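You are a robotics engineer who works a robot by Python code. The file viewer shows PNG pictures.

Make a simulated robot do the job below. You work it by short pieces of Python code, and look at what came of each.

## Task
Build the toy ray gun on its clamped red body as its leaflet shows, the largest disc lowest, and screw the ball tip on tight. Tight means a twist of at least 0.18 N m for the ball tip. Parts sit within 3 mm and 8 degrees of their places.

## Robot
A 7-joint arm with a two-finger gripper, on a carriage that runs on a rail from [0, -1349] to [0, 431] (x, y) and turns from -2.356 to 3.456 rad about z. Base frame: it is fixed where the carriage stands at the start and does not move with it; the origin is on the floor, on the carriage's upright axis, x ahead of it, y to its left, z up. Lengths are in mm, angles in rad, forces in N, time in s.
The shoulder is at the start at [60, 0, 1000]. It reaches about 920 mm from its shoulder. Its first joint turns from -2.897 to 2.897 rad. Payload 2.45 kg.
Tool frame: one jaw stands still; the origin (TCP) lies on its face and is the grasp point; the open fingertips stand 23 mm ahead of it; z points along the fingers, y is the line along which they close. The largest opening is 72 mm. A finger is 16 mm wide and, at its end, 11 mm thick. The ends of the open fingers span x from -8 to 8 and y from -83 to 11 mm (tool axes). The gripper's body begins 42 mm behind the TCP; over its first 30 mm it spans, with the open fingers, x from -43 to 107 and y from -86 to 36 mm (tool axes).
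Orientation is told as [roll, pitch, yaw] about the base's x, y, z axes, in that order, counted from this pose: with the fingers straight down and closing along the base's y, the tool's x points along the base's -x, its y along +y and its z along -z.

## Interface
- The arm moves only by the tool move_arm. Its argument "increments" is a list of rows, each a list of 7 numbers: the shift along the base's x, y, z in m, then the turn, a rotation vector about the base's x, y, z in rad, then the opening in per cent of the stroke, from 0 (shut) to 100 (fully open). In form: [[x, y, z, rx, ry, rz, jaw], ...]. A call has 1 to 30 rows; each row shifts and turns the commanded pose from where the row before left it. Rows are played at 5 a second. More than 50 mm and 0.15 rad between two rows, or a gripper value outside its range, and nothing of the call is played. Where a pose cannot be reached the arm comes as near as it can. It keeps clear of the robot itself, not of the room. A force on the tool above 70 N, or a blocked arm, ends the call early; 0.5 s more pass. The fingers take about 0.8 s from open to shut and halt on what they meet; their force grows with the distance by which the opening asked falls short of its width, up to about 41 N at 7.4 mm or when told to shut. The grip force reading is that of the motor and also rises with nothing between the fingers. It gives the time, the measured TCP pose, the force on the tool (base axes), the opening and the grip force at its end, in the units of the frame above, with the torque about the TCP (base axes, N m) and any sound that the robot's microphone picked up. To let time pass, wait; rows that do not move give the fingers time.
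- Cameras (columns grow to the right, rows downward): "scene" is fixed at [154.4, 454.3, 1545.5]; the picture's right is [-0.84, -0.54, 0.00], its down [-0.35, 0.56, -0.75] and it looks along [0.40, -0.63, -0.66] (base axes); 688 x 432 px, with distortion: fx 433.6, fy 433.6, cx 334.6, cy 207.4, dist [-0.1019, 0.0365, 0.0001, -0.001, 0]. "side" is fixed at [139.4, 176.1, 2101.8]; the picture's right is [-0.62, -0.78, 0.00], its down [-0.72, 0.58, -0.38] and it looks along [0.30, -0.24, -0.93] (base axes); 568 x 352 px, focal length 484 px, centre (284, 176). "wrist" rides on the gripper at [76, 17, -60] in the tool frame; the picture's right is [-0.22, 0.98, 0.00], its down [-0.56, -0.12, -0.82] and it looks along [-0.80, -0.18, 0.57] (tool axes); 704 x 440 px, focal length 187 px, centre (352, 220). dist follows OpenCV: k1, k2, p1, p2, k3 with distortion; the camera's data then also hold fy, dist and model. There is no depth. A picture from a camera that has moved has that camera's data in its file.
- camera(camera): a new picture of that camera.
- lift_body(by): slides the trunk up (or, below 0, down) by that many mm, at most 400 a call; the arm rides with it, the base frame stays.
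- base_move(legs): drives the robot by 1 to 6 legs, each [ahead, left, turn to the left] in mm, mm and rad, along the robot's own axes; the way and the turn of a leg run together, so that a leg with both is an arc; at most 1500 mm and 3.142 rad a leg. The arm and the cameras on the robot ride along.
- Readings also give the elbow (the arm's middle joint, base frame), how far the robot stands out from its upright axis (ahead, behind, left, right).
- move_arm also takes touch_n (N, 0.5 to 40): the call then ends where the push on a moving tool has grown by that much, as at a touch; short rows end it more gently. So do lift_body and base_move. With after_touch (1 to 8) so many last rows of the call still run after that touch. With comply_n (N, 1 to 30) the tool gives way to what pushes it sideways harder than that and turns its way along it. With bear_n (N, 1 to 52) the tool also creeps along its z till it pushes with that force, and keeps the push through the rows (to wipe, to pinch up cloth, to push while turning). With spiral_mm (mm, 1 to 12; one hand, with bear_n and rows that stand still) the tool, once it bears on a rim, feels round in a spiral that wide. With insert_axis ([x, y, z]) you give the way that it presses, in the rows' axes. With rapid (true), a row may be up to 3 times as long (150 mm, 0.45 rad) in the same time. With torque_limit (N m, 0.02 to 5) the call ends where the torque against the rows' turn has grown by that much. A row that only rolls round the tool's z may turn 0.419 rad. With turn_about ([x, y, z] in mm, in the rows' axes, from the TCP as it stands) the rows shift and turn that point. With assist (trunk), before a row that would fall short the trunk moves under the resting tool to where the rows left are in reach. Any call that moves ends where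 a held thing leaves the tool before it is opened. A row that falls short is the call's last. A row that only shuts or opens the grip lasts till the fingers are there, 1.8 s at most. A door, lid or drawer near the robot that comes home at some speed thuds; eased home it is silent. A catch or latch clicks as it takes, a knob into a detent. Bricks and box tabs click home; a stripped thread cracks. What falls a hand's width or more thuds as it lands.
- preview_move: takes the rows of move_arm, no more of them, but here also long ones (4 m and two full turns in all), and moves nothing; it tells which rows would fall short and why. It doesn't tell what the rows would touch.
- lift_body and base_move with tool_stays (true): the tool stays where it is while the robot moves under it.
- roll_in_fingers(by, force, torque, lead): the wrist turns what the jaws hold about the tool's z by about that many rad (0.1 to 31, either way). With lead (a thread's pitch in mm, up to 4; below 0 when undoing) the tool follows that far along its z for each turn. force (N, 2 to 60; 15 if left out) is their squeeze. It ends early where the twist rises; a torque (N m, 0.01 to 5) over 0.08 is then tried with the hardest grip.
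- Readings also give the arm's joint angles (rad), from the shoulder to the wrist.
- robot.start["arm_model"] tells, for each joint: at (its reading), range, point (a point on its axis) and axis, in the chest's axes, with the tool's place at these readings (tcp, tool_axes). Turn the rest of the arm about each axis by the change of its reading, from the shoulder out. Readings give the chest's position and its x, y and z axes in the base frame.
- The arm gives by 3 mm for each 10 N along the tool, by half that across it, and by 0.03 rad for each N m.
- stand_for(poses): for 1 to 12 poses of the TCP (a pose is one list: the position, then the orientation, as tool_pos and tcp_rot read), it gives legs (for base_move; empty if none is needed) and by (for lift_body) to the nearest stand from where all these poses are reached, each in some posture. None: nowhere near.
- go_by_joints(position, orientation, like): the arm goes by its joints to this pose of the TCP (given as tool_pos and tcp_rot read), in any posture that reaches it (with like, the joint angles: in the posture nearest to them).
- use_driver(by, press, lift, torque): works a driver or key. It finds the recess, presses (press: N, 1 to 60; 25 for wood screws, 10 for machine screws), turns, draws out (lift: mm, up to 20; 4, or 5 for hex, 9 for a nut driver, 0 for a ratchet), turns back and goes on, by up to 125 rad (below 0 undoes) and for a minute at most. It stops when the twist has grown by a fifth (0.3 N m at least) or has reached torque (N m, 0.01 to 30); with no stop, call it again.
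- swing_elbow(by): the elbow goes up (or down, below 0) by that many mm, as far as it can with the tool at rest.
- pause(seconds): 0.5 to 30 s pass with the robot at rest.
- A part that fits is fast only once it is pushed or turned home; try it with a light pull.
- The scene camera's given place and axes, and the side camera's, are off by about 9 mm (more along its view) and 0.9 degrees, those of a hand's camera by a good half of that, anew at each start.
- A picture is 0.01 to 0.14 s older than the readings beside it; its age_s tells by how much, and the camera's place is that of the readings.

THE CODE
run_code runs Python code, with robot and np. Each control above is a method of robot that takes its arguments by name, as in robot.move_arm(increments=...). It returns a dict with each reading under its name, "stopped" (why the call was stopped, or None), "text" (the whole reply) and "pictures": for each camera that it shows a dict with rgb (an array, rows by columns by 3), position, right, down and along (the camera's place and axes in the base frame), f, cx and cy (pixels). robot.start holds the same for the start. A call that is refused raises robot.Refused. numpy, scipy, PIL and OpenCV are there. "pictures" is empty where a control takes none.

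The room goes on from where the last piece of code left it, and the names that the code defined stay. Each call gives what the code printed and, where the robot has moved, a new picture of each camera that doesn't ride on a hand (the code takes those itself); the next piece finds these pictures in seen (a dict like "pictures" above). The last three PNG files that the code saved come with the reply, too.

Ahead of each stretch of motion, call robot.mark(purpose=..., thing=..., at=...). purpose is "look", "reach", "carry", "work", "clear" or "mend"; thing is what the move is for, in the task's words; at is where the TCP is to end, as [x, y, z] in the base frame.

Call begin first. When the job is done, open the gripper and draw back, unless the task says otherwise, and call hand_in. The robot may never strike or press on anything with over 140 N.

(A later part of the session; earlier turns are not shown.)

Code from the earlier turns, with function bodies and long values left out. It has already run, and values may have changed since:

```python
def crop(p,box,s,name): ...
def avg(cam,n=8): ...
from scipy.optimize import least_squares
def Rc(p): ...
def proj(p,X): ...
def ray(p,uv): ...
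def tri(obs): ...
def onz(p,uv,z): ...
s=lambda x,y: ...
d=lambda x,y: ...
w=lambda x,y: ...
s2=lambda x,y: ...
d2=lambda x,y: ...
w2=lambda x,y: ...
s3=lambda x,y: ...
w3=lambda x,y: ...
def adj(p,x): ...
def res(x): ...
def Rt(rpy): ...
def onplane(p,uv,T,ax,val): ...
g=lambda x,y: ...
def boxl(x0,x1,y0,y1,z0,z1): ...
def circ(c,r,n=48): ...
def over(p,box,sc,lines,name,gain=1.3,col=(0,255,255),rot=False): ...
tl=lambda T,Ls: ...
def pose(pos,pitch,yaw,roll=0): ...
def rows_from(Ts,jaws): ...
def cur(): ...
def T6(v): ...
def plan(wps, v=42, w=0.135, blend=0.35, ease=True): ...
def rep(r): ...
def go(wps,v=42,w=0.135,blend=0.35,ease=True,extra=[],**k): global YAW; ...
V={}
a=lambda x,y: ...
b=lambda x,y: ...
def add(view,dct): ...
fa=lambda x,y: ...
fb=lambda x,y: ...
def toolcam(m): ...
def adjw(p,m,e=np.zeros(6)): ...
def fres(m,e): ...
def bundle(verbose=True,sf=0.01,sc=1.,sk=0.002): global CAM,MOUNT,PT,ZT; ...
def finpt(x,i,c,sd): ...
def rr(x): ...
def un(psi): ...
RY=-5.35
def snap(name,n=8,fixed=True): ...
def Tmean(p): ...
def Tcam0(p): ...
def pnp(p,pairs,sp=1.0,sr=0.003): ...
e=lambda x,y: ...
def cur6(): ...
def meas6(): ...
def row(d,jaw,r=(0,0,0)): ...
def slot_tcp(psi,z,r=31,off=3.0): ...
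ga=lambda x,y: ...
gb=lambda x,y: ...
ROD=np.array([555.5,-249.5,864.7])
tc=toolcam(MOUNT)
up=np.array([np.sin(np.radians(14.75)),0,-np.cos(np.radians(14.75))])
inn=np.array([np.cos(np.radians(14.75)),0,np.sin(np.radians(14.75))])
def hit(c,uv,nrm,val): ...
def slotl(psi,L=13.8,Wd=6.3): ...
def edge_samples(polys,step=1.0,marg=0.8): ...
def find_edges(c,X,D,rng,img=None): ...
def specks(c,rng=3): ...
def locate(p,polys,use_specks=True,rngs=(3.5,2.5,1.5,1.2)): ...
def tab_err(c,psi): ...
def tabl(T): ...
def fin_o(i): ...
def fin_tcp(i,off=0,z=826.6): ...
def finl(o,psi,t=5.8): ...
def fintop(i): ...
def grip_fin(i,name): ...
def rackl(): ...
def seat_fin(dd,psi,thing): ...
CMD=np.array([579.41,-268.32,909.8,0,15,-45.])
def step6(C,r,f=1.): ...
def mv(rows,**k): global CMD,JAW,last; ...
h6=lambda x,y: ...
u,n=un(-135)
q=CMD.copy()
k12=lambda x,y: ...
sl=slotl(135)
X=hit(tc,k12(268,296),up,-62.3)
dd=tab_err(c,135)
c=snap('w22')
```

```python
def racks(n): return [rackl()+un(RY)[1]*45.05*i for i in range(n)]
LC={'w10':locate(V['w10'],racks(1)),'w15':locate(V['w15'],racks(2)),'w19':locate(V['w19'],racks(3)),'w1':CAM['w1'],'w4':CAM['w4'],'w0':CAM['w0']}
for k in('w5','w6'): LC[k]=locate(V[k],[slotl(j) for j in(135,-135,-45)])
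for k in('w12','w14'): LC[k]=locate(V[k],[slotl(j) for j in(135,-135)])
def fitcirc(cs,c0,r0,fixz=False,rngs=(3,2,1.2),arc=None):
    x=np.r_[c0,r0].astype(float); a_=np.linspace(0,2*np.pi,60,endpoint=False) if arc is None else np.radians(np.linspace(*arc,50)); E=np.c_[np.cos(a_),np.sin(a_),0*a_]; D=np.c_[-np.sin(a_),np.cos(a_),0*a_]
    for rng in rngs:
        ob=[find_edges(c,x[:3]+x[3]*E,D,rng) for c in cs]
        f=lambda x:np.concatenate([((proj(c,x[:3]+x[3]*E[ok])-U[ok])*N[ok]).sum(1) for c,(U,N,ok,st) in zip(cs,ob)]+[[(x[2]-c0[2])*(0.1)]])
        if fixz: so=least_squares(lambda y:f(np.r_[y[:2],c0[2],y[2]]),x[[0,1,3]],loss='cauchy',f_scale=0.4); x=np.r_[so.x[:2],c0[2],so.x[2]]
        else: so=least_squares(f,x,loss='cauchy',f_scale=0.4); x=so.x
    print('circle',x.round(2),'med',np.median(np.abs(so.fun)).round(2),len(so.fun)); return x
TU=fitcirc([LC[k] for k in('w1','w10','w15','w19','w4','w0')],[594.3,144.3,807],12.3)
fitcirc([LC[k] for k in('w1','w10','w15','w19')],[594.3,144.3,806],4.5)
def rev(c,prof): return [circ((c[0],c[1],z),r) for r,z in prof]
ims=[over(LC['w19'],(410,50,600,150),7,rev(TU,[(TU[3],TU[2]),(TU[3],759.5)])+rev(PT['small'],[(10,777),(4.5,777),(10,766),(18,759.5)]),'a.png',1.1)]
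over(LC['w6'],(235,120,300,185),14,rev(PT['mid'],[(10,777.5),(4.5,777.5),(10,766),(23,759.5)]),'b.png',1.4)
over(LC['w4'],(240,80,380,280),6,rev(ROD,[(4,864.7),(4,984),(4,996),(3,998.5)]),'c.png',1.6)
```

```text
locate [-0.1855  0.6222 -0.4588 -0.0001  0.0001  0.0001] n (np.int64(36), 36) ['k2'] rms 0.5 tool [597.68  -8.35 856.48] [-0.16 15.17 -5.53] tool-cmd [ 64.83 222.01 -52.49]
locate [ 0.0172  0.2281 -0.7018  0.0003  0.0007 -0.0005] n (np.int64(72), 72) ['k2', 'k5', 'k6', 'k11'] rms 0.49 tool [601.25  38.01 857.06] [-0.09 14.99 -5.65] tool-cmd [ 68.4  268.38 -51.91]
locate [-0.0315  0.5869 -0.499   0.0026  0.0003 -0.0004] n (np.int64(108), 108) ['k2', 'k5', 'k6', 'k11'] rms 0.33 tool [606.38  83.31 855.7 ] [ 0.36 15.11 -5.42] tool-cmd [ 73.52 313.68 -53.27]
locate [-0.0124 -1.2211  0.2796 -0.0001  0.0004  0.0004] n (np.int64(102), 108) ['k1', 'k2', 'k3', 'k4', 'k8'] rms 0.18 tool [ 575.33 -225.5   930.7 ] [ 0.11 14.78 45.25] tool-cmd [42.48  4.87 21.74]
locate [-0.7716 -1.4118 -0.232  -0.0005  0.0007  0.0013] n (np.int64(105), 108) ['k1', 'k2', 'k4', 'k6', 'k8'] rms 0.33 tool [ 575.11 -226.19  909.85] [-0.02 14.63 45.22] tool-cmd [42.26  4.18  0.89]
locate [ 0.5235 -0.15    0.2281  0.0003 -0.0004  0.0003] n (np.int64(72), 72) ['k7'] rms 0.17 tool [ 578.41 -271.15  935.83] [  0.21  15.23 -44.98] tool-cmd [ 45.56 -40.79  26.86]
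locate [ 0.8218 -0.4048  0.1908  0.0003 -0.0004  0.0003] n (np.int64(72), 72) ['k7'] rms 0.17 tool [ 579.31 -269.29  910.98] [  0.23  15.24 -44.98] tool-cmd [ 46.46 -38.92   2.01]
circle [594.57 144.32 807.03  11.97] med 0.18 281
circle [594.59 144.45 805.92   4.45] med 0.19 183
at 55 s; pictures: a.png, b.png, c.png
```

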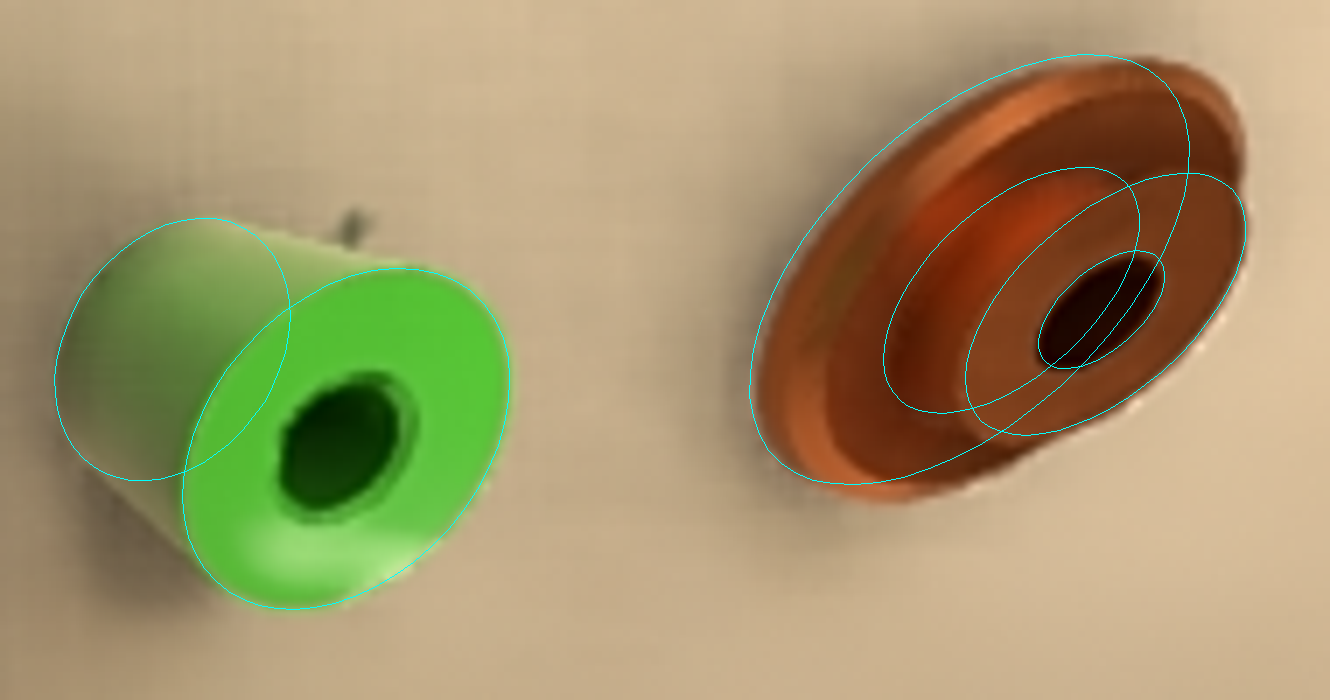

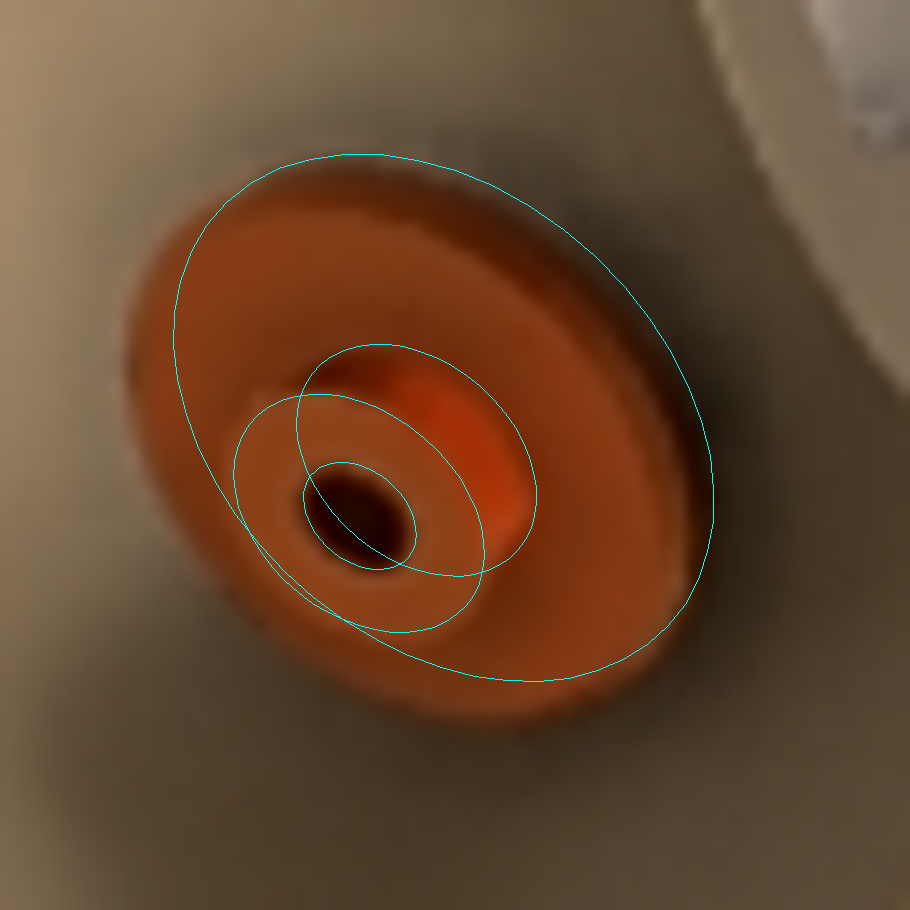

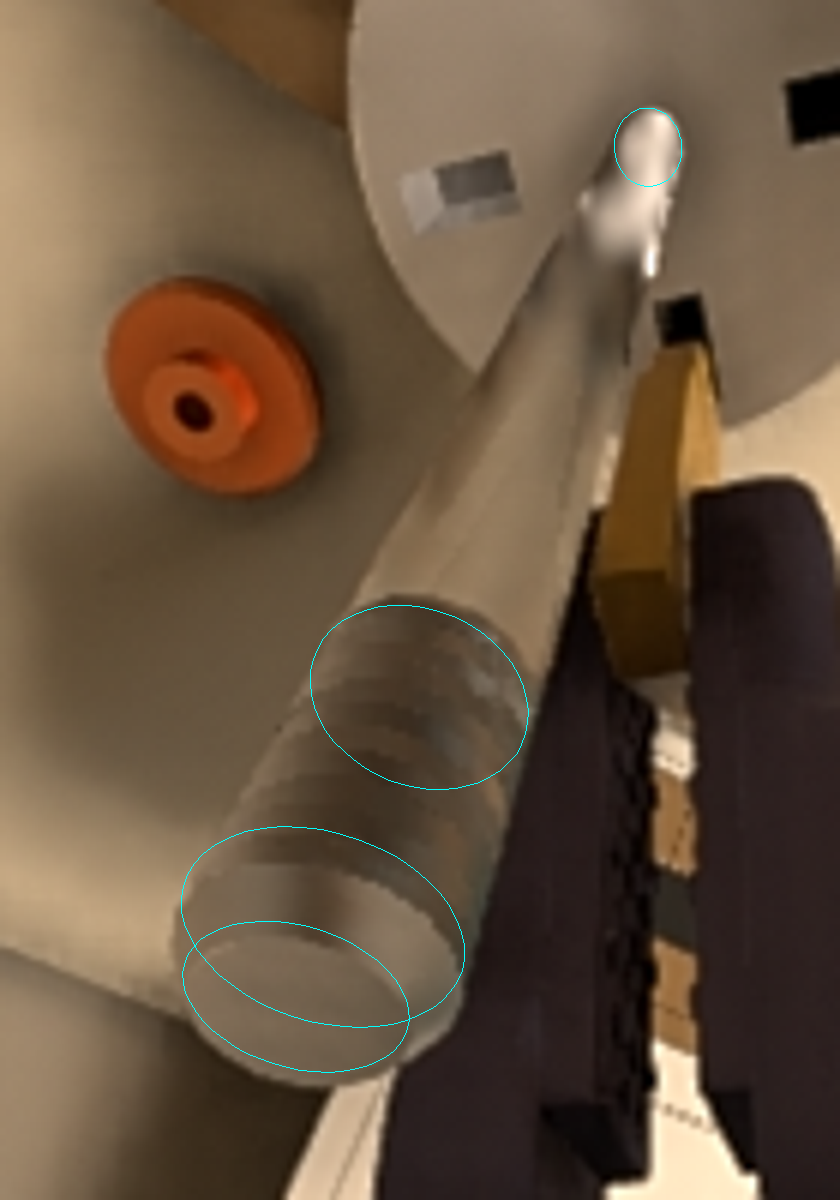

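```python
def tcp_for(pt,loc,pitch,yaw): return np.array(pt,float)-pose([0,0,0],pitch,yaw)[1]@np.array(loc,float)
robot.mark(purpose='clear',thing='fourth fin',at=slot_tcp(135,980).tolist())
u,n=un(135)
mv([row([0,0,-1.0],0),row([0,0,0],22),row(2.5*n+[0,0,2],25)])
G=tcp_for([594.6,144.35,802],[0,-12,18],28,90); print(G)
robot.mark(purpose='reach',thing='green tube',at=G.tolist())
go([[*slot_tcp(135,968,33,6),0,15,135,25],[*slot_tcp(135,985,52,-12),0,15,132,28],[*(G+[-6,-5,75]),0,28,90,50],[*(G+[-4,0,25]),0,28,90,50]],extra=[row([0,0,-3],50)])
snap('w23'); c=locate(V['w23'],racks(4))
fitcirc([c],TU[:3],12,True)
over(c,(0,0,704,440),2,rev(TU,[(12,807),(12,759.5)])+racks(4),'a.png',1.3)
```

```text
{'stopped': None, 'clock': 56.3, 'tool_pos': [529.2, -233.0, 910.9], 'tcp_rot': [-0.002, 0.266, 2.355], 'force': [-0.4, 0.6, 0.4], 'torque': [0.04, 0.01, 0.0], 'finger_gap': 19.1, 'grip_force': 0.0, 'joint angles': [0.696, 0.6, 0.365, 1.918, -0.813, 0.569, -2.347]}
  > joints allow a turn about the tool's z of: [6.283, -0.873]
  cmd [ 531.09 -232.13  909.96    0.     15.    135.  ] meas-cmd [-1.89 -0.87  0.94 -0.11  0.24 -0.07]
[582.6        152.80048813 817.89305667]
{'stopped': None, 'clock': 59.4, 'tool_pos': [577.2, 151.6, 841.3], 'tcp_rot': [0.004, 0.491, 1.576], 'force': [0.0, 0.5, -1.3], 'torque': [0.04, -0.03, -0.01], 'finger_gap': 36.7, 'grip_force': 0.1, 'joint angles': [-0.337, 0.881, 0.145, 1.59, -0.988, 1.197, -1.011]}
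  > joints allow a turn about the tool's z of: [6.109, -2.094]
  cmd [578.6  152.8  839.89  -0.    28.    90.  ] meas-cmd [-1.4  -1.2   1.41  0.23  0.13  0.3 ]
cam-derived [577.77 151.9  840.8 ] [ 0.21 28.06 90.26]
locate [-0.7677 -0.347  -0.5303 -0.      0.0004  0.0009] n (np.int64(23), 144) ['k4', 'k8'] rms 0.32 tool [577.01 151.56 840.27] [ 0.23 28.06 90.33] tool-cmd [-1.59 -1.24  0.38]
circle [594.36 144.36 807.03  11.87] med 0.1 60
at 59 s; pictures: scene, side, a.png
```

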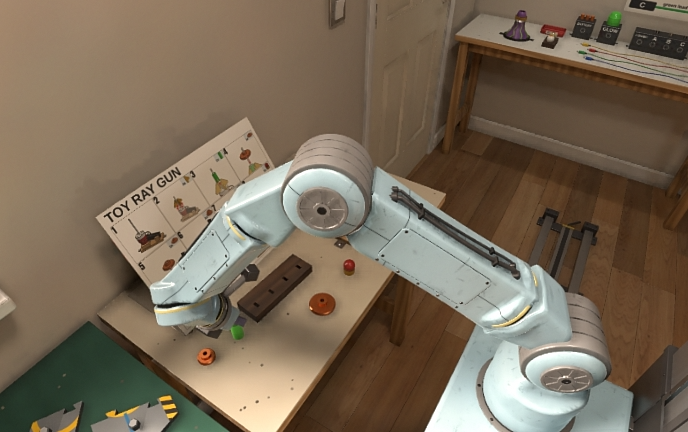

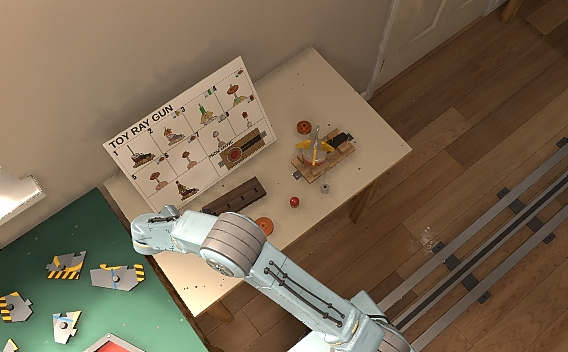

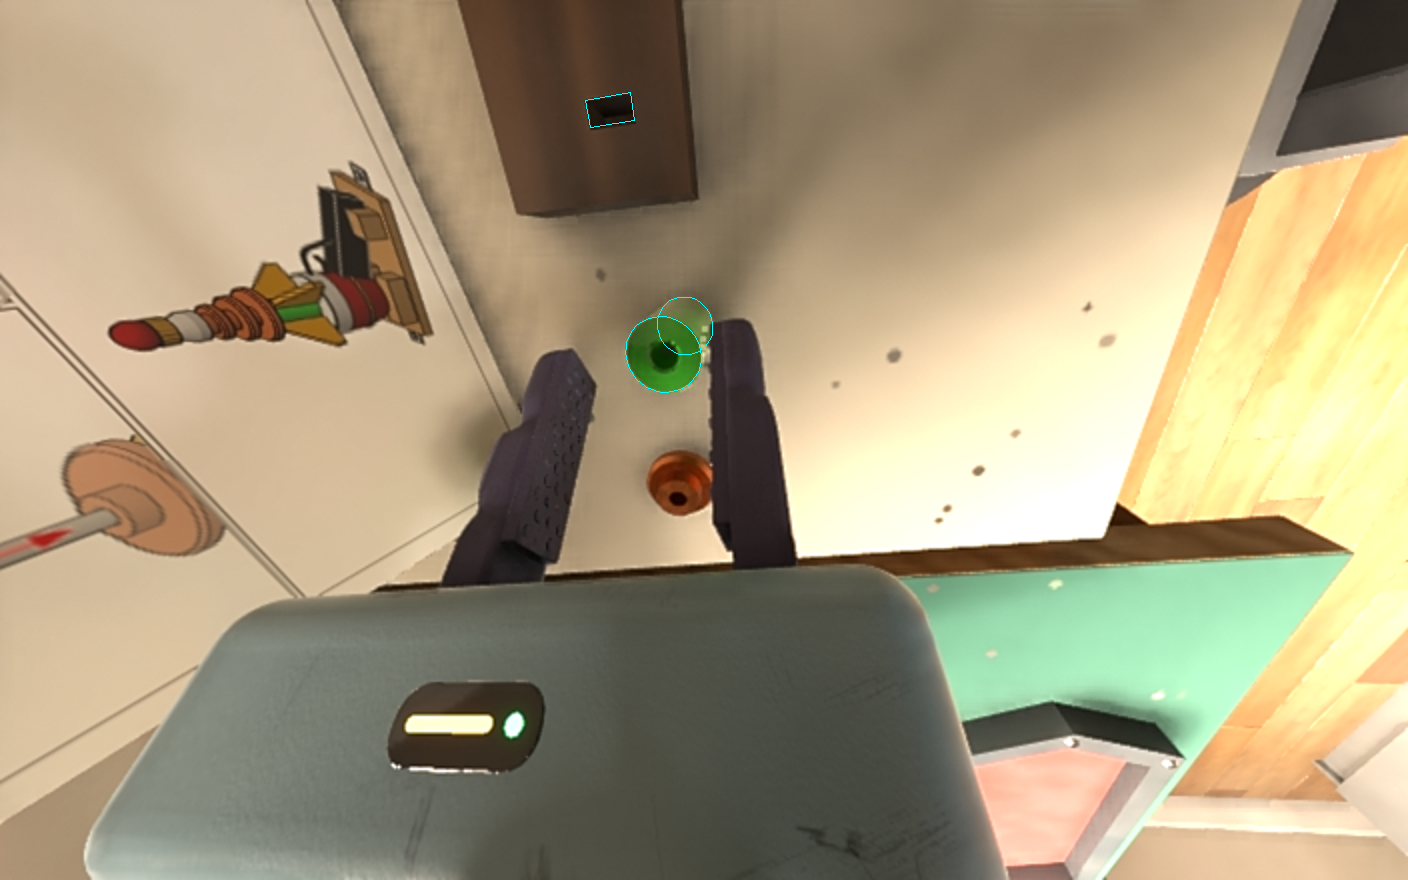

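```python
Gc=G+[0.9,1.0,-0.6]
go([[*(Gc+[-3,0,2]),-0.2,28,89.8,50],[*Gc,-0.2,28,89.8,42]],v=14,extra=[row([0,0,0],37),row([0,0,0],0)])
snap('w24'); c=locate(V['w24'],racks(4)[3:])
x=fitcirc([c],TU[:3],12,True); Tg=c['Tt']; print(Tg[1].T@(x[:3]-Tg[0]))
over(c,(280,110,410,230),8,rev(x,[(12,807),(4.45,806),(12,759.5)]),'a.png',1.5)
```

```text
{'stopped': None, 'clock': 61.5, 'tool_pos': [583.2, 152.9, 818.6], 'tcp_rot': [-0.004, 0.492, 1.568], 'force': [-0.1, 0.4, 0.6], 'torque': [-0.01, 0.02, -0.02], 'finger_gap': 22.8, 'grip_force': 41.2, 'joint angles': [-0.346, 0.93, 0.134, 1.564, -0.995, 1.171, -0.977]}
  > mean force: [0.0, 0.16, -0.15]
  > joints allow a turn about the tool's z of: [5.934, -2.094]
  cmd [583.5  153.8  817.29  -0.2   28.    89.8 ] meas-cmd [-0.3  -0.9   1.31 -0.03  0.19  0.04]
cam-derived [583.41 154.1  818.67] [-0.27 28.16 89.77]
locate [-0.3823 -0.5949 -0.282   0.0001  0.0002  0.0004] n (np.int64(23), 36) ['k6', 'k8'] rms 0.34 tool [583.03 153.5  818.39] [-0.26 28.16 89.8 ] tool-cmd [-0.47 -0.3   1.1 ]
circle [594.8  144.24 807.03  11.94] med 0.16 54
[  2.76494134 -11.73843648  14.41624856]
at 62 s; pictures: scene, side, a.png
```

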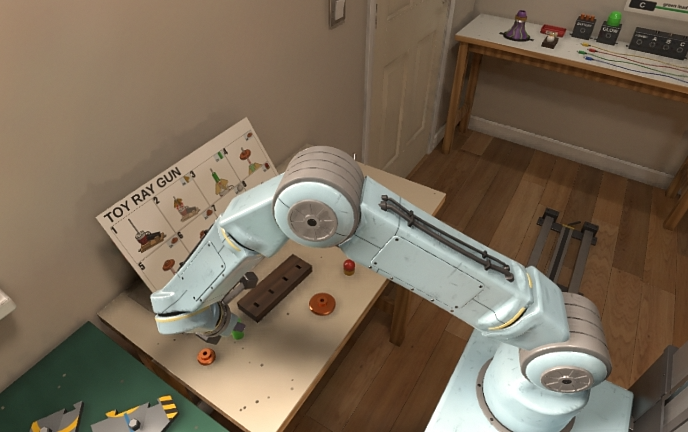

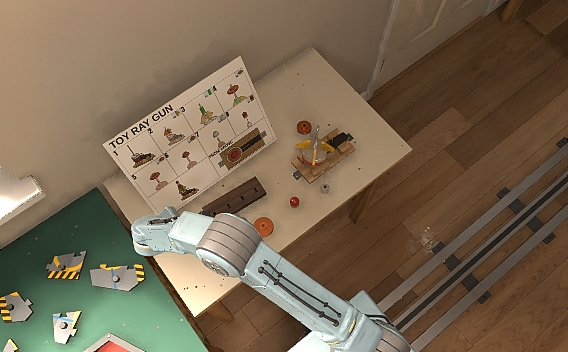

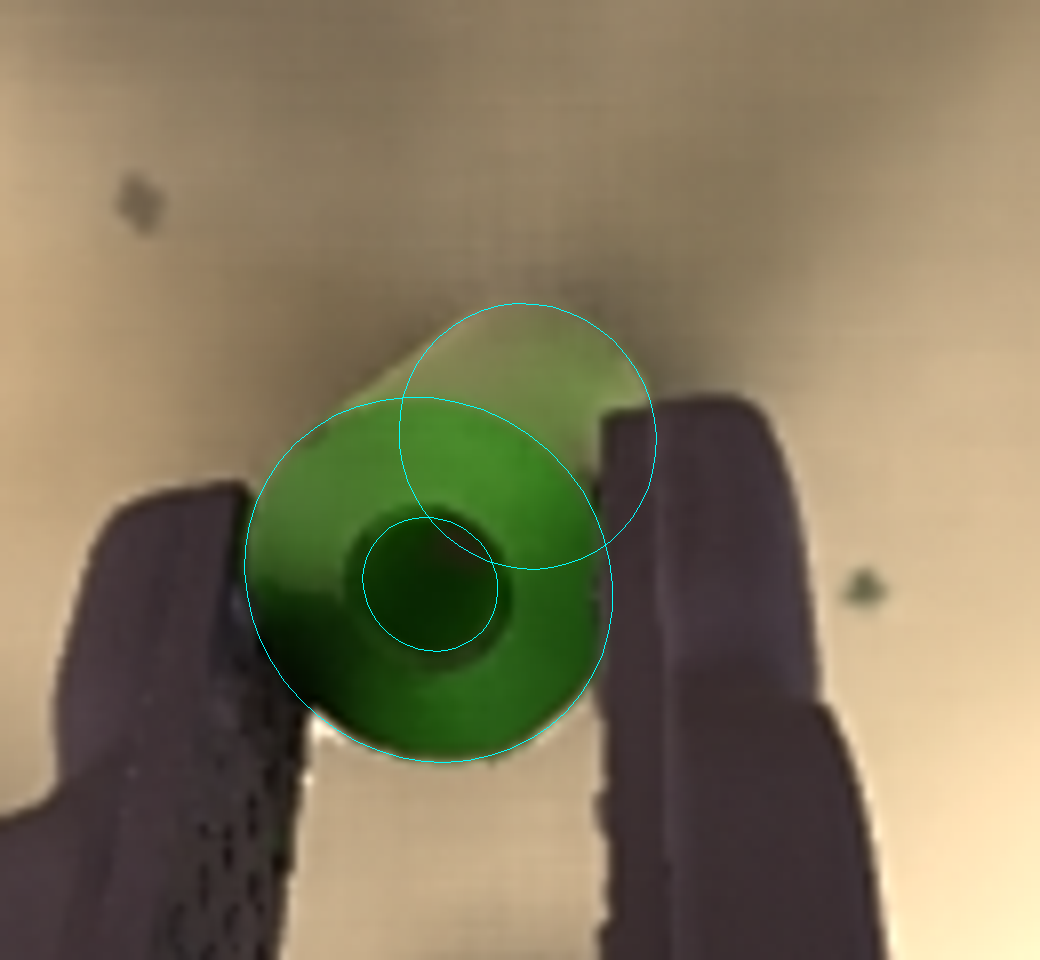

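```python
def inhand(c,top,h):
    T=c['Tt']; U=T[1].T@np.array([0,0,1.]); return dict(top=T[1].T@(top-T[0]),up=U,bot=T[1].T@(top-T[0])-h*U,h=h)
HD=inhand(c,x[:3],47.5)
RIM=fitcirc([LC[k] for k in('w4','w5','w6','w12','w14')],ROD+[0,0,-1.5],35.3,True,rngs=(3,2,1.5))
ZR=998.8
def rod_tcp(zbot,pitch,yaw): return tcp_for([ROD[0],ROD[1],zbot],HD['bot'],pitch,yaw)
A=rod_tcp(ZR+4,28,90)+[0.5,0.3,-1]
robot.mark(purpose='carry',thing='green tube',at=rod_tcp(872,28,90).tolist())
q=CMD.copy()
go([[q[0],q[1]-3,870,0,28,90,0],[*(A+[2,60,22]),0,28,90,0],[*(A+[0,0,18]),0,28,90,0],[*(A+[0,0,4]),0,28,90,0]],v=38,extra=[row([0,0,-3],0),row([0,0,-1],0)])
c=snap('w25')
def held(c,prof):
    T=c['Tt']; U=HD['up']; e1=np.cross([0,1,0],U); e1/=np.linalg.norm(e1); M=np.c_[e1,np.cross(U,e1),U]
    return tl(T,[circ((0,0,z),r)@M.T+HD['bot'] for r,z in prof])
def rod_err(c):
    T=c['Tt']; dd=np.array([ROD[0],ROD[1],ZR])-(T[0]+T[1]@HD['bot']); print('to rod tip',dd.round(2),'axis',(T[1]@HD['up']).round(4)); return dd
def rodl(c,z0=865,z1=997):
    v=ROD-c['position']; v[2]=0; dist=np.linalg.norm(v); v/=dist; n=np.array([-v[1],v[0],0]); s_=4/dist
    return [np.array([[*(ROD+4*(sg*n*np.sqrt(1-s_*s_)-v*s_))[:2],z] for z in(z0,z1)]) for sg in(-1,1)]
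rod_err(c)
over(c,(0,0,704,440),2,[],'b.png',1.3)
over(c,(270,80,430,220),8,held(c,[(12,0),(12,47.5)])+rodl(c)+[circ(RIM[:3],RIM[3])],'a.png',1.5)
over(V['w25']['scene'],(295,90,415,235),8,[],'c.png',1.6)
```

```text
circle [ 555.58 -249.54  863.2    35.54] med 0.22 198
{'stopped': None, 'clock': 65.3, 'tool_pos': [543.0, -240.7, 1061.5], 'tcp_rot': [-0.004, 0.492, 1.568], 'force': [0.1, -0.3, 0.0], 'torque': [0.04, 0.0, 0.02], 'finger_gap': 22.8, 'grip_force': 40.8, 'joint angles': [0.33, 0.44, 0.03, 1.656, -0.904, 1.14, -1.861]}
  > joints allow a turn about the tool's z of: [6.283, -1.222]
  cmd [ 544.45 -240.12 1060.73   -0.     28.     90.  ] meas-cmd [-1.45 -0.58  0.77 -0.23  0.19 -0.16]
cam-derived [ 543.31 -240.6  1061.22] [-0.25 28.23 89.81]
to rod tip [ 0.43  0.43 -3.57] axis [0.0002 0.0012 1.    ]
at 65 s; pictures: scene, side, b.png, a.png, c.png
```

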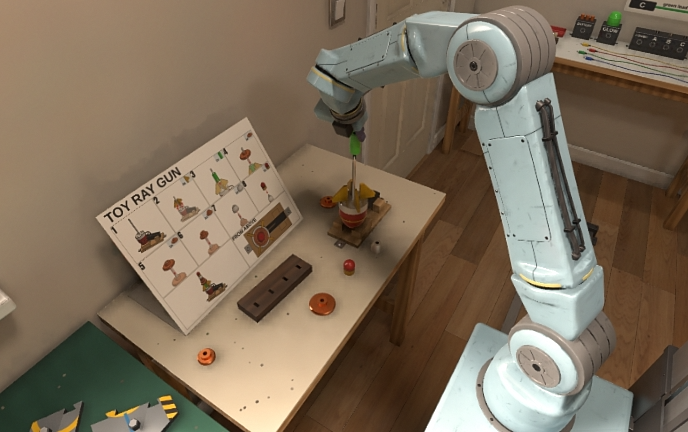

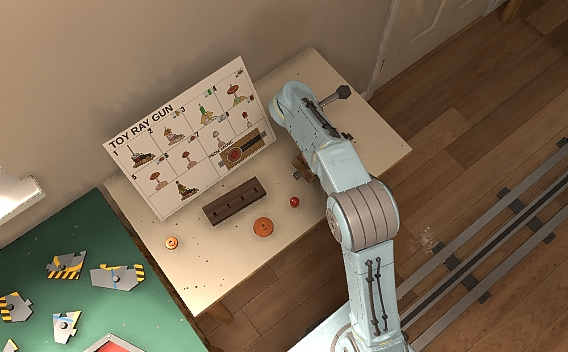

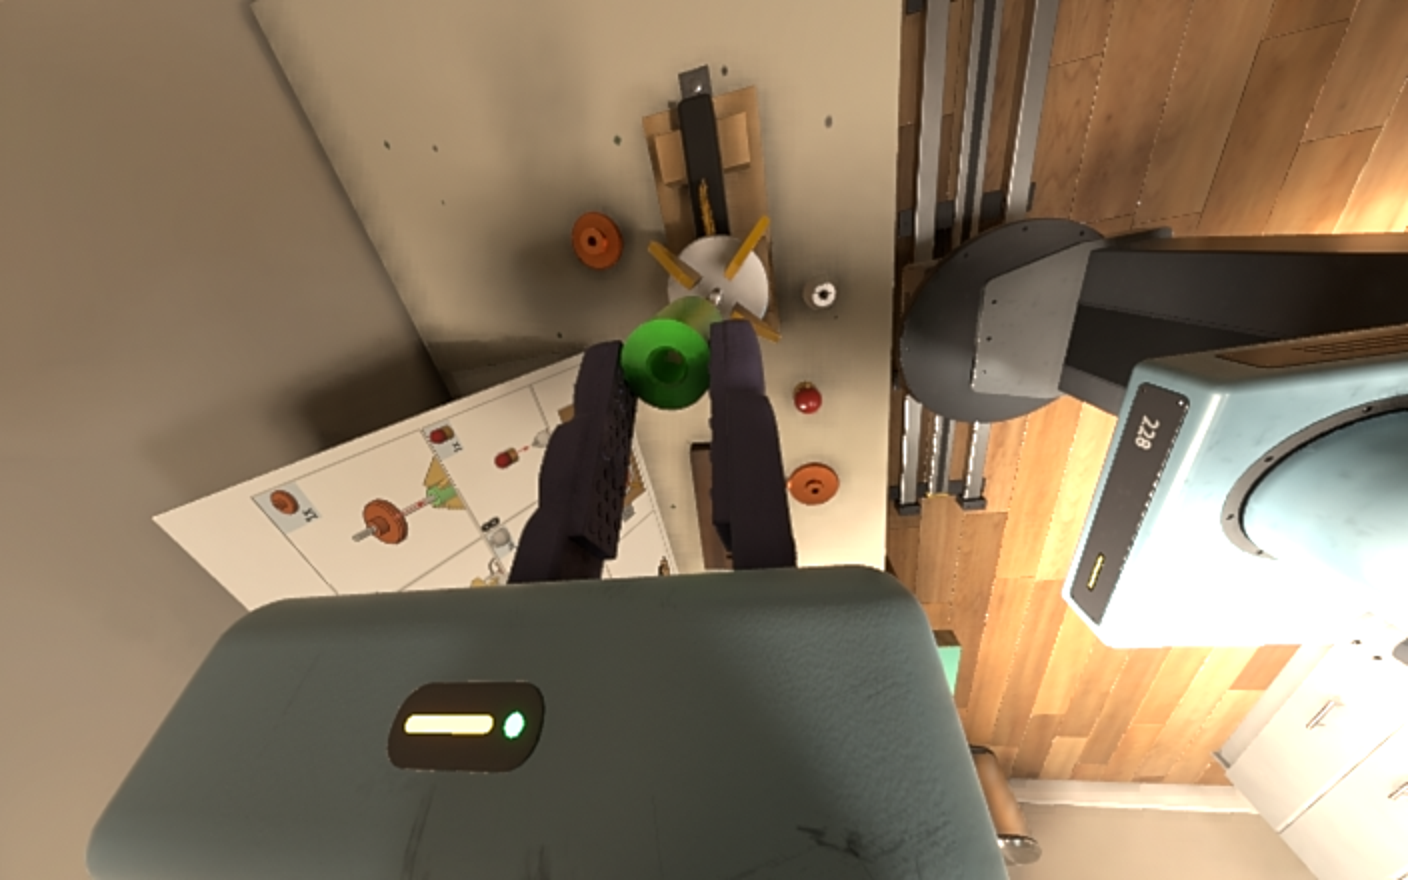

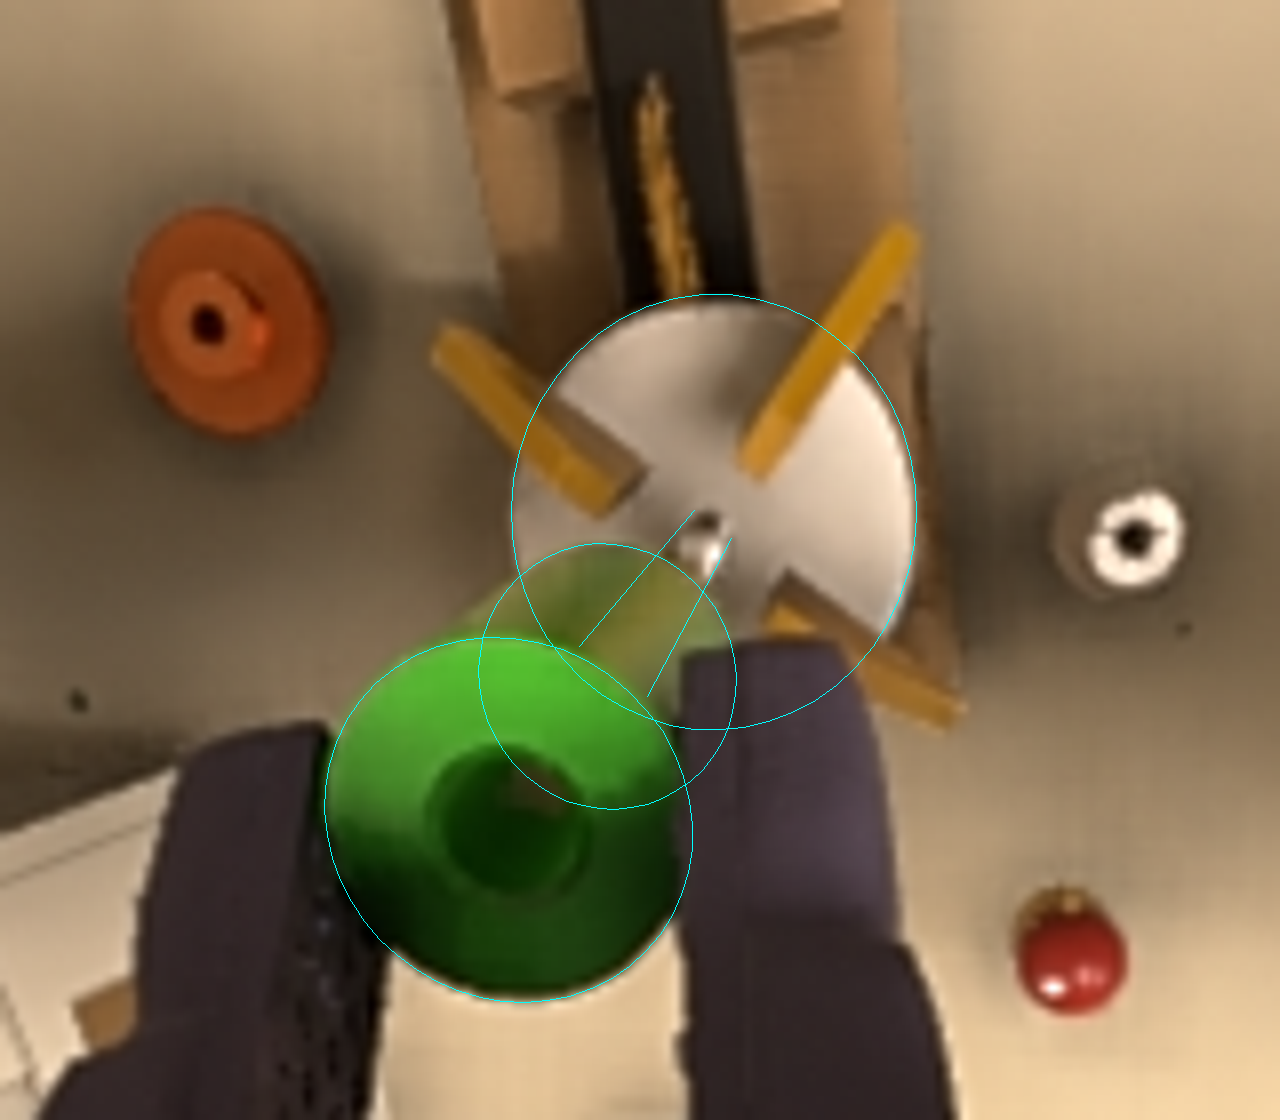

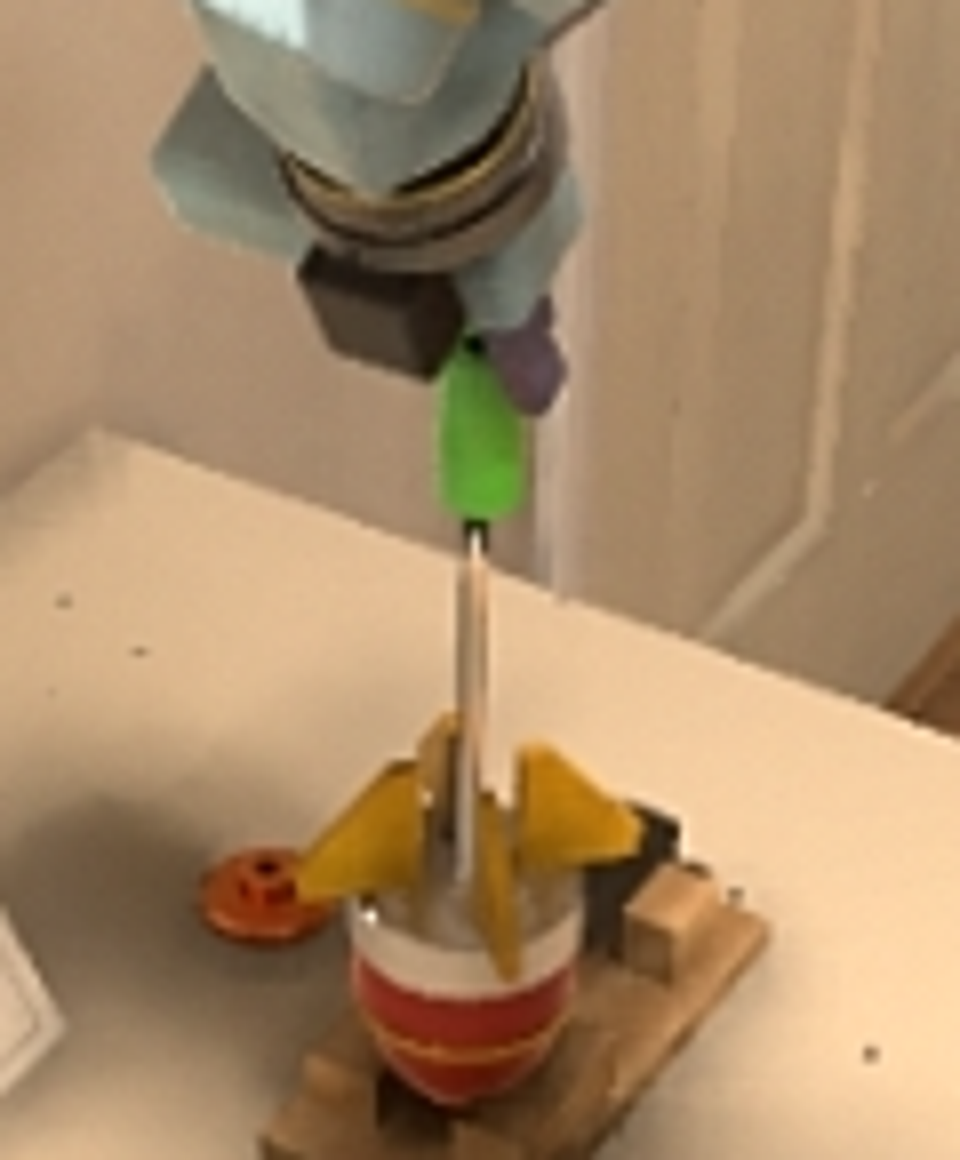

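```python
def arc(c,r,a0,a1):
    a_=np.radians(np.arange(a0,a1+.1,3)); return np.array(c)+np.c_[r*np.cos(a_),r*np.sin(a_),0*a_]
def bfin(psi):
    A_,B_=finl(ROD+un(psi)[0]*15.3,psi); return [A_[1:4],B_[1:4],np.array([A_[1],B_[1]])]
pl=[arc(RIM[:3],RIM[3],150,212),arc(RIM[:3],RIM[3],-120,-58),arc(RIM[:3],RIM[3],-22,15)]
c=locate(V['w25'],pl,rngs=(2,1.5,1.2)); dd=rod_err(c)
c=locate(V['w25'],pl+bfin(-45)+bfin(-135),rngs=(2,1.5,1.2)); dd=rod_err(c)
over(c,(310,95,400,185),12,held(c,[(12,0),(12,47.5)])+rodl(c)+pl+bfin(-45)+bfin(-135),'a.png',1.5)
Ss=dict(CAM['S']); Ss['rgb']=V['w25']['scene']['rgb']
over(Ss,(335,125,375,185),18,held(c,[(12,0),(12,47.5)])+rodl(Ss),'b.png',1.5)
```

```text
locate [-0.4506 -1.0477  0.092  -0.0002  0.     -0.0001] n (np.int64(48), 52) ['k7'] rms 0.33 tool [ 542.86 -241.65 1061.31] [-0.24 28.24 89.8 ] tool-cmd [-1.59 -1.53  0.58]
to rod tip [ 0.88  1.49 -3.66] axis [0.0002 0.0014 1.    ]
locate [-0.2061 -0.7245  1.642  -0.0006  0.0004  0.0011] n (np.int64(250), 274) ['k7'] rms 0.33 tool [ 543.11 -241.33 1062.86] [-0.22 28.26 89.89] tool-cmd [-1.34 -1.21  2.13]
to rod tip [ 0.65  1.18 -5.21] axis [0.0006 0.0018 1.    ]
at 65 s; pictures: a.png, b.png
```

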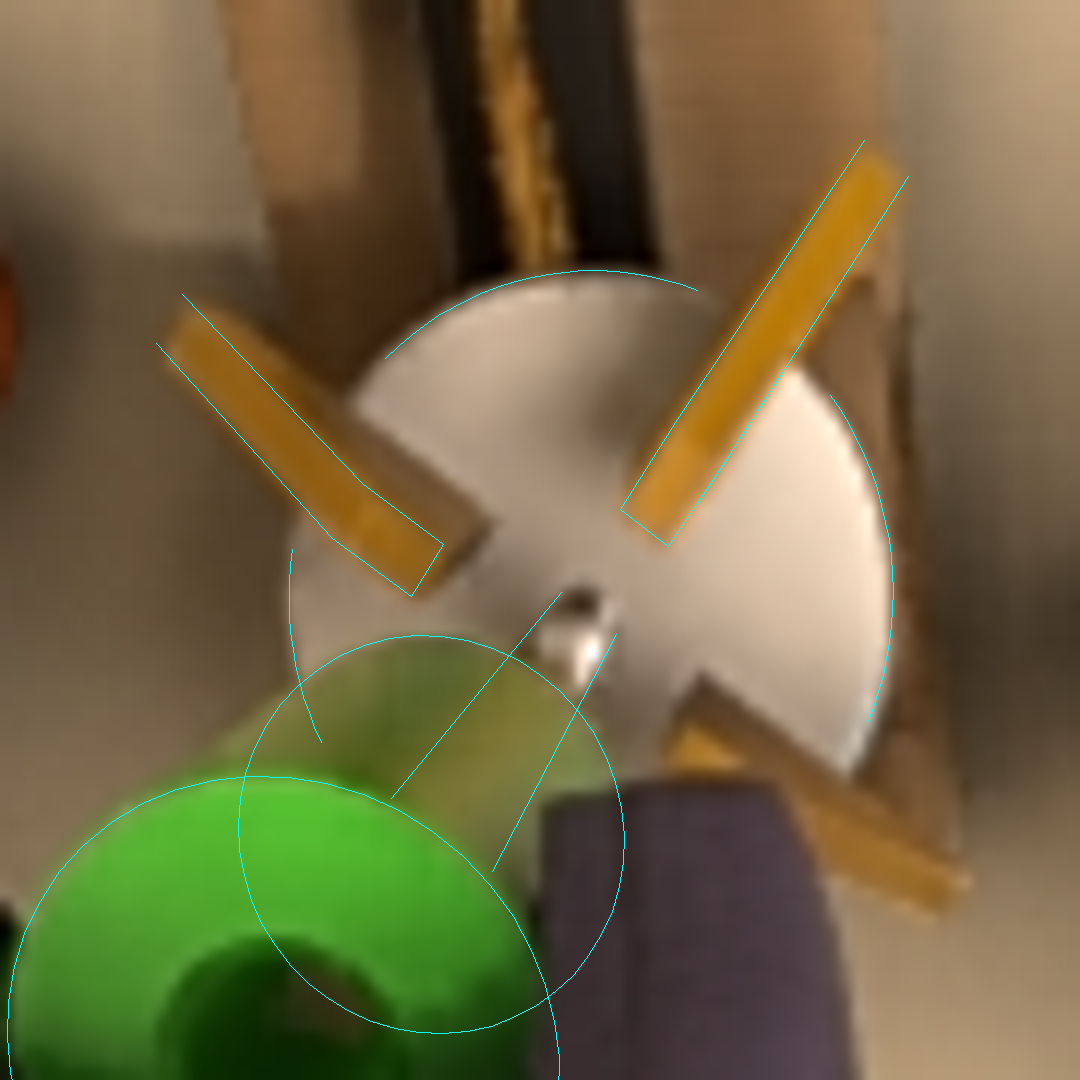

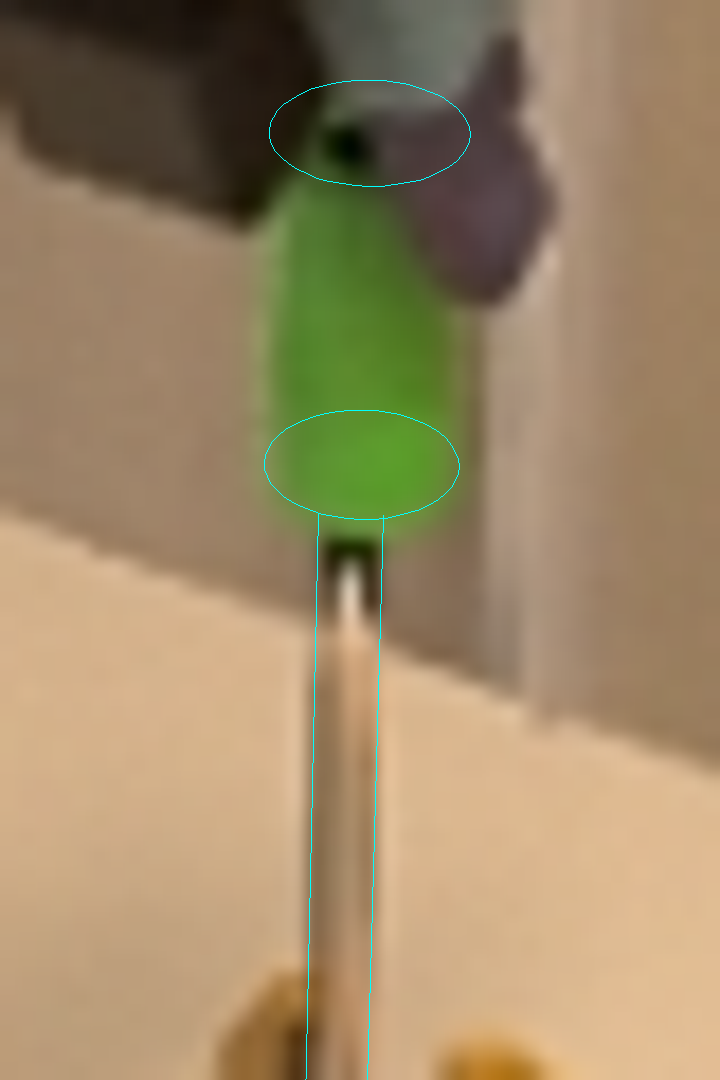

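```python
robot.mark(purpose='work',thing='green tube',at=rod_tcp(875,28,90).tolist())
mv([row([0.8,1.3,-1],0),row([0,0,-2],0),row([0,0,-3],0),row([0,0,-3],0)]+[row([0,0,-118.5/24],0)]*24,touch_n=6)
snap('w26'); c=adjw(V['w26'],MOUNT); rod_err(c)
over(c,(150,0,550,330),3,held(c,[(12,0),(12,47.5)])+rodl(c,865,975)+pl,'a.png',1.5)
over(V['w26']['scene'],(295,110,415,255),8,[],'c.png',1.6)
```

```text
{'stopped': None, 'clock': 71.4, 'tool_pos': [544.3, -238.6, 933.0], 'tcp_rot': [-0.002, 0.492, 1.568], 'force': [-3.0, -0.5, 0.3], 'torque': [0.0, 0.05, -0.03], 'finger_gap': 22.8, 'grip_force': 40.6, 'joint angles': [0.291, 0.611, -0.019, 1.805, -0.96, 0.827, -1.52]}
  > joints allow a turn about the tool's z of: [6.283, -1.571]
  cmd [ 545.25 -238.82  933.23   -0.     28.     90.  ] meas-cmd [-0.95  0.22 -0.23 -0.11  0.19 -0.16]
cam-derived [ 545.12 -238.8   933.04] [-0.14 28.25 89.78]
to rod tip [ -1.27  -1.33 124.63] axis [0.0019 0.0016 1.    ]
at 71 s; pictures: scene, side, a.png, c.png
```

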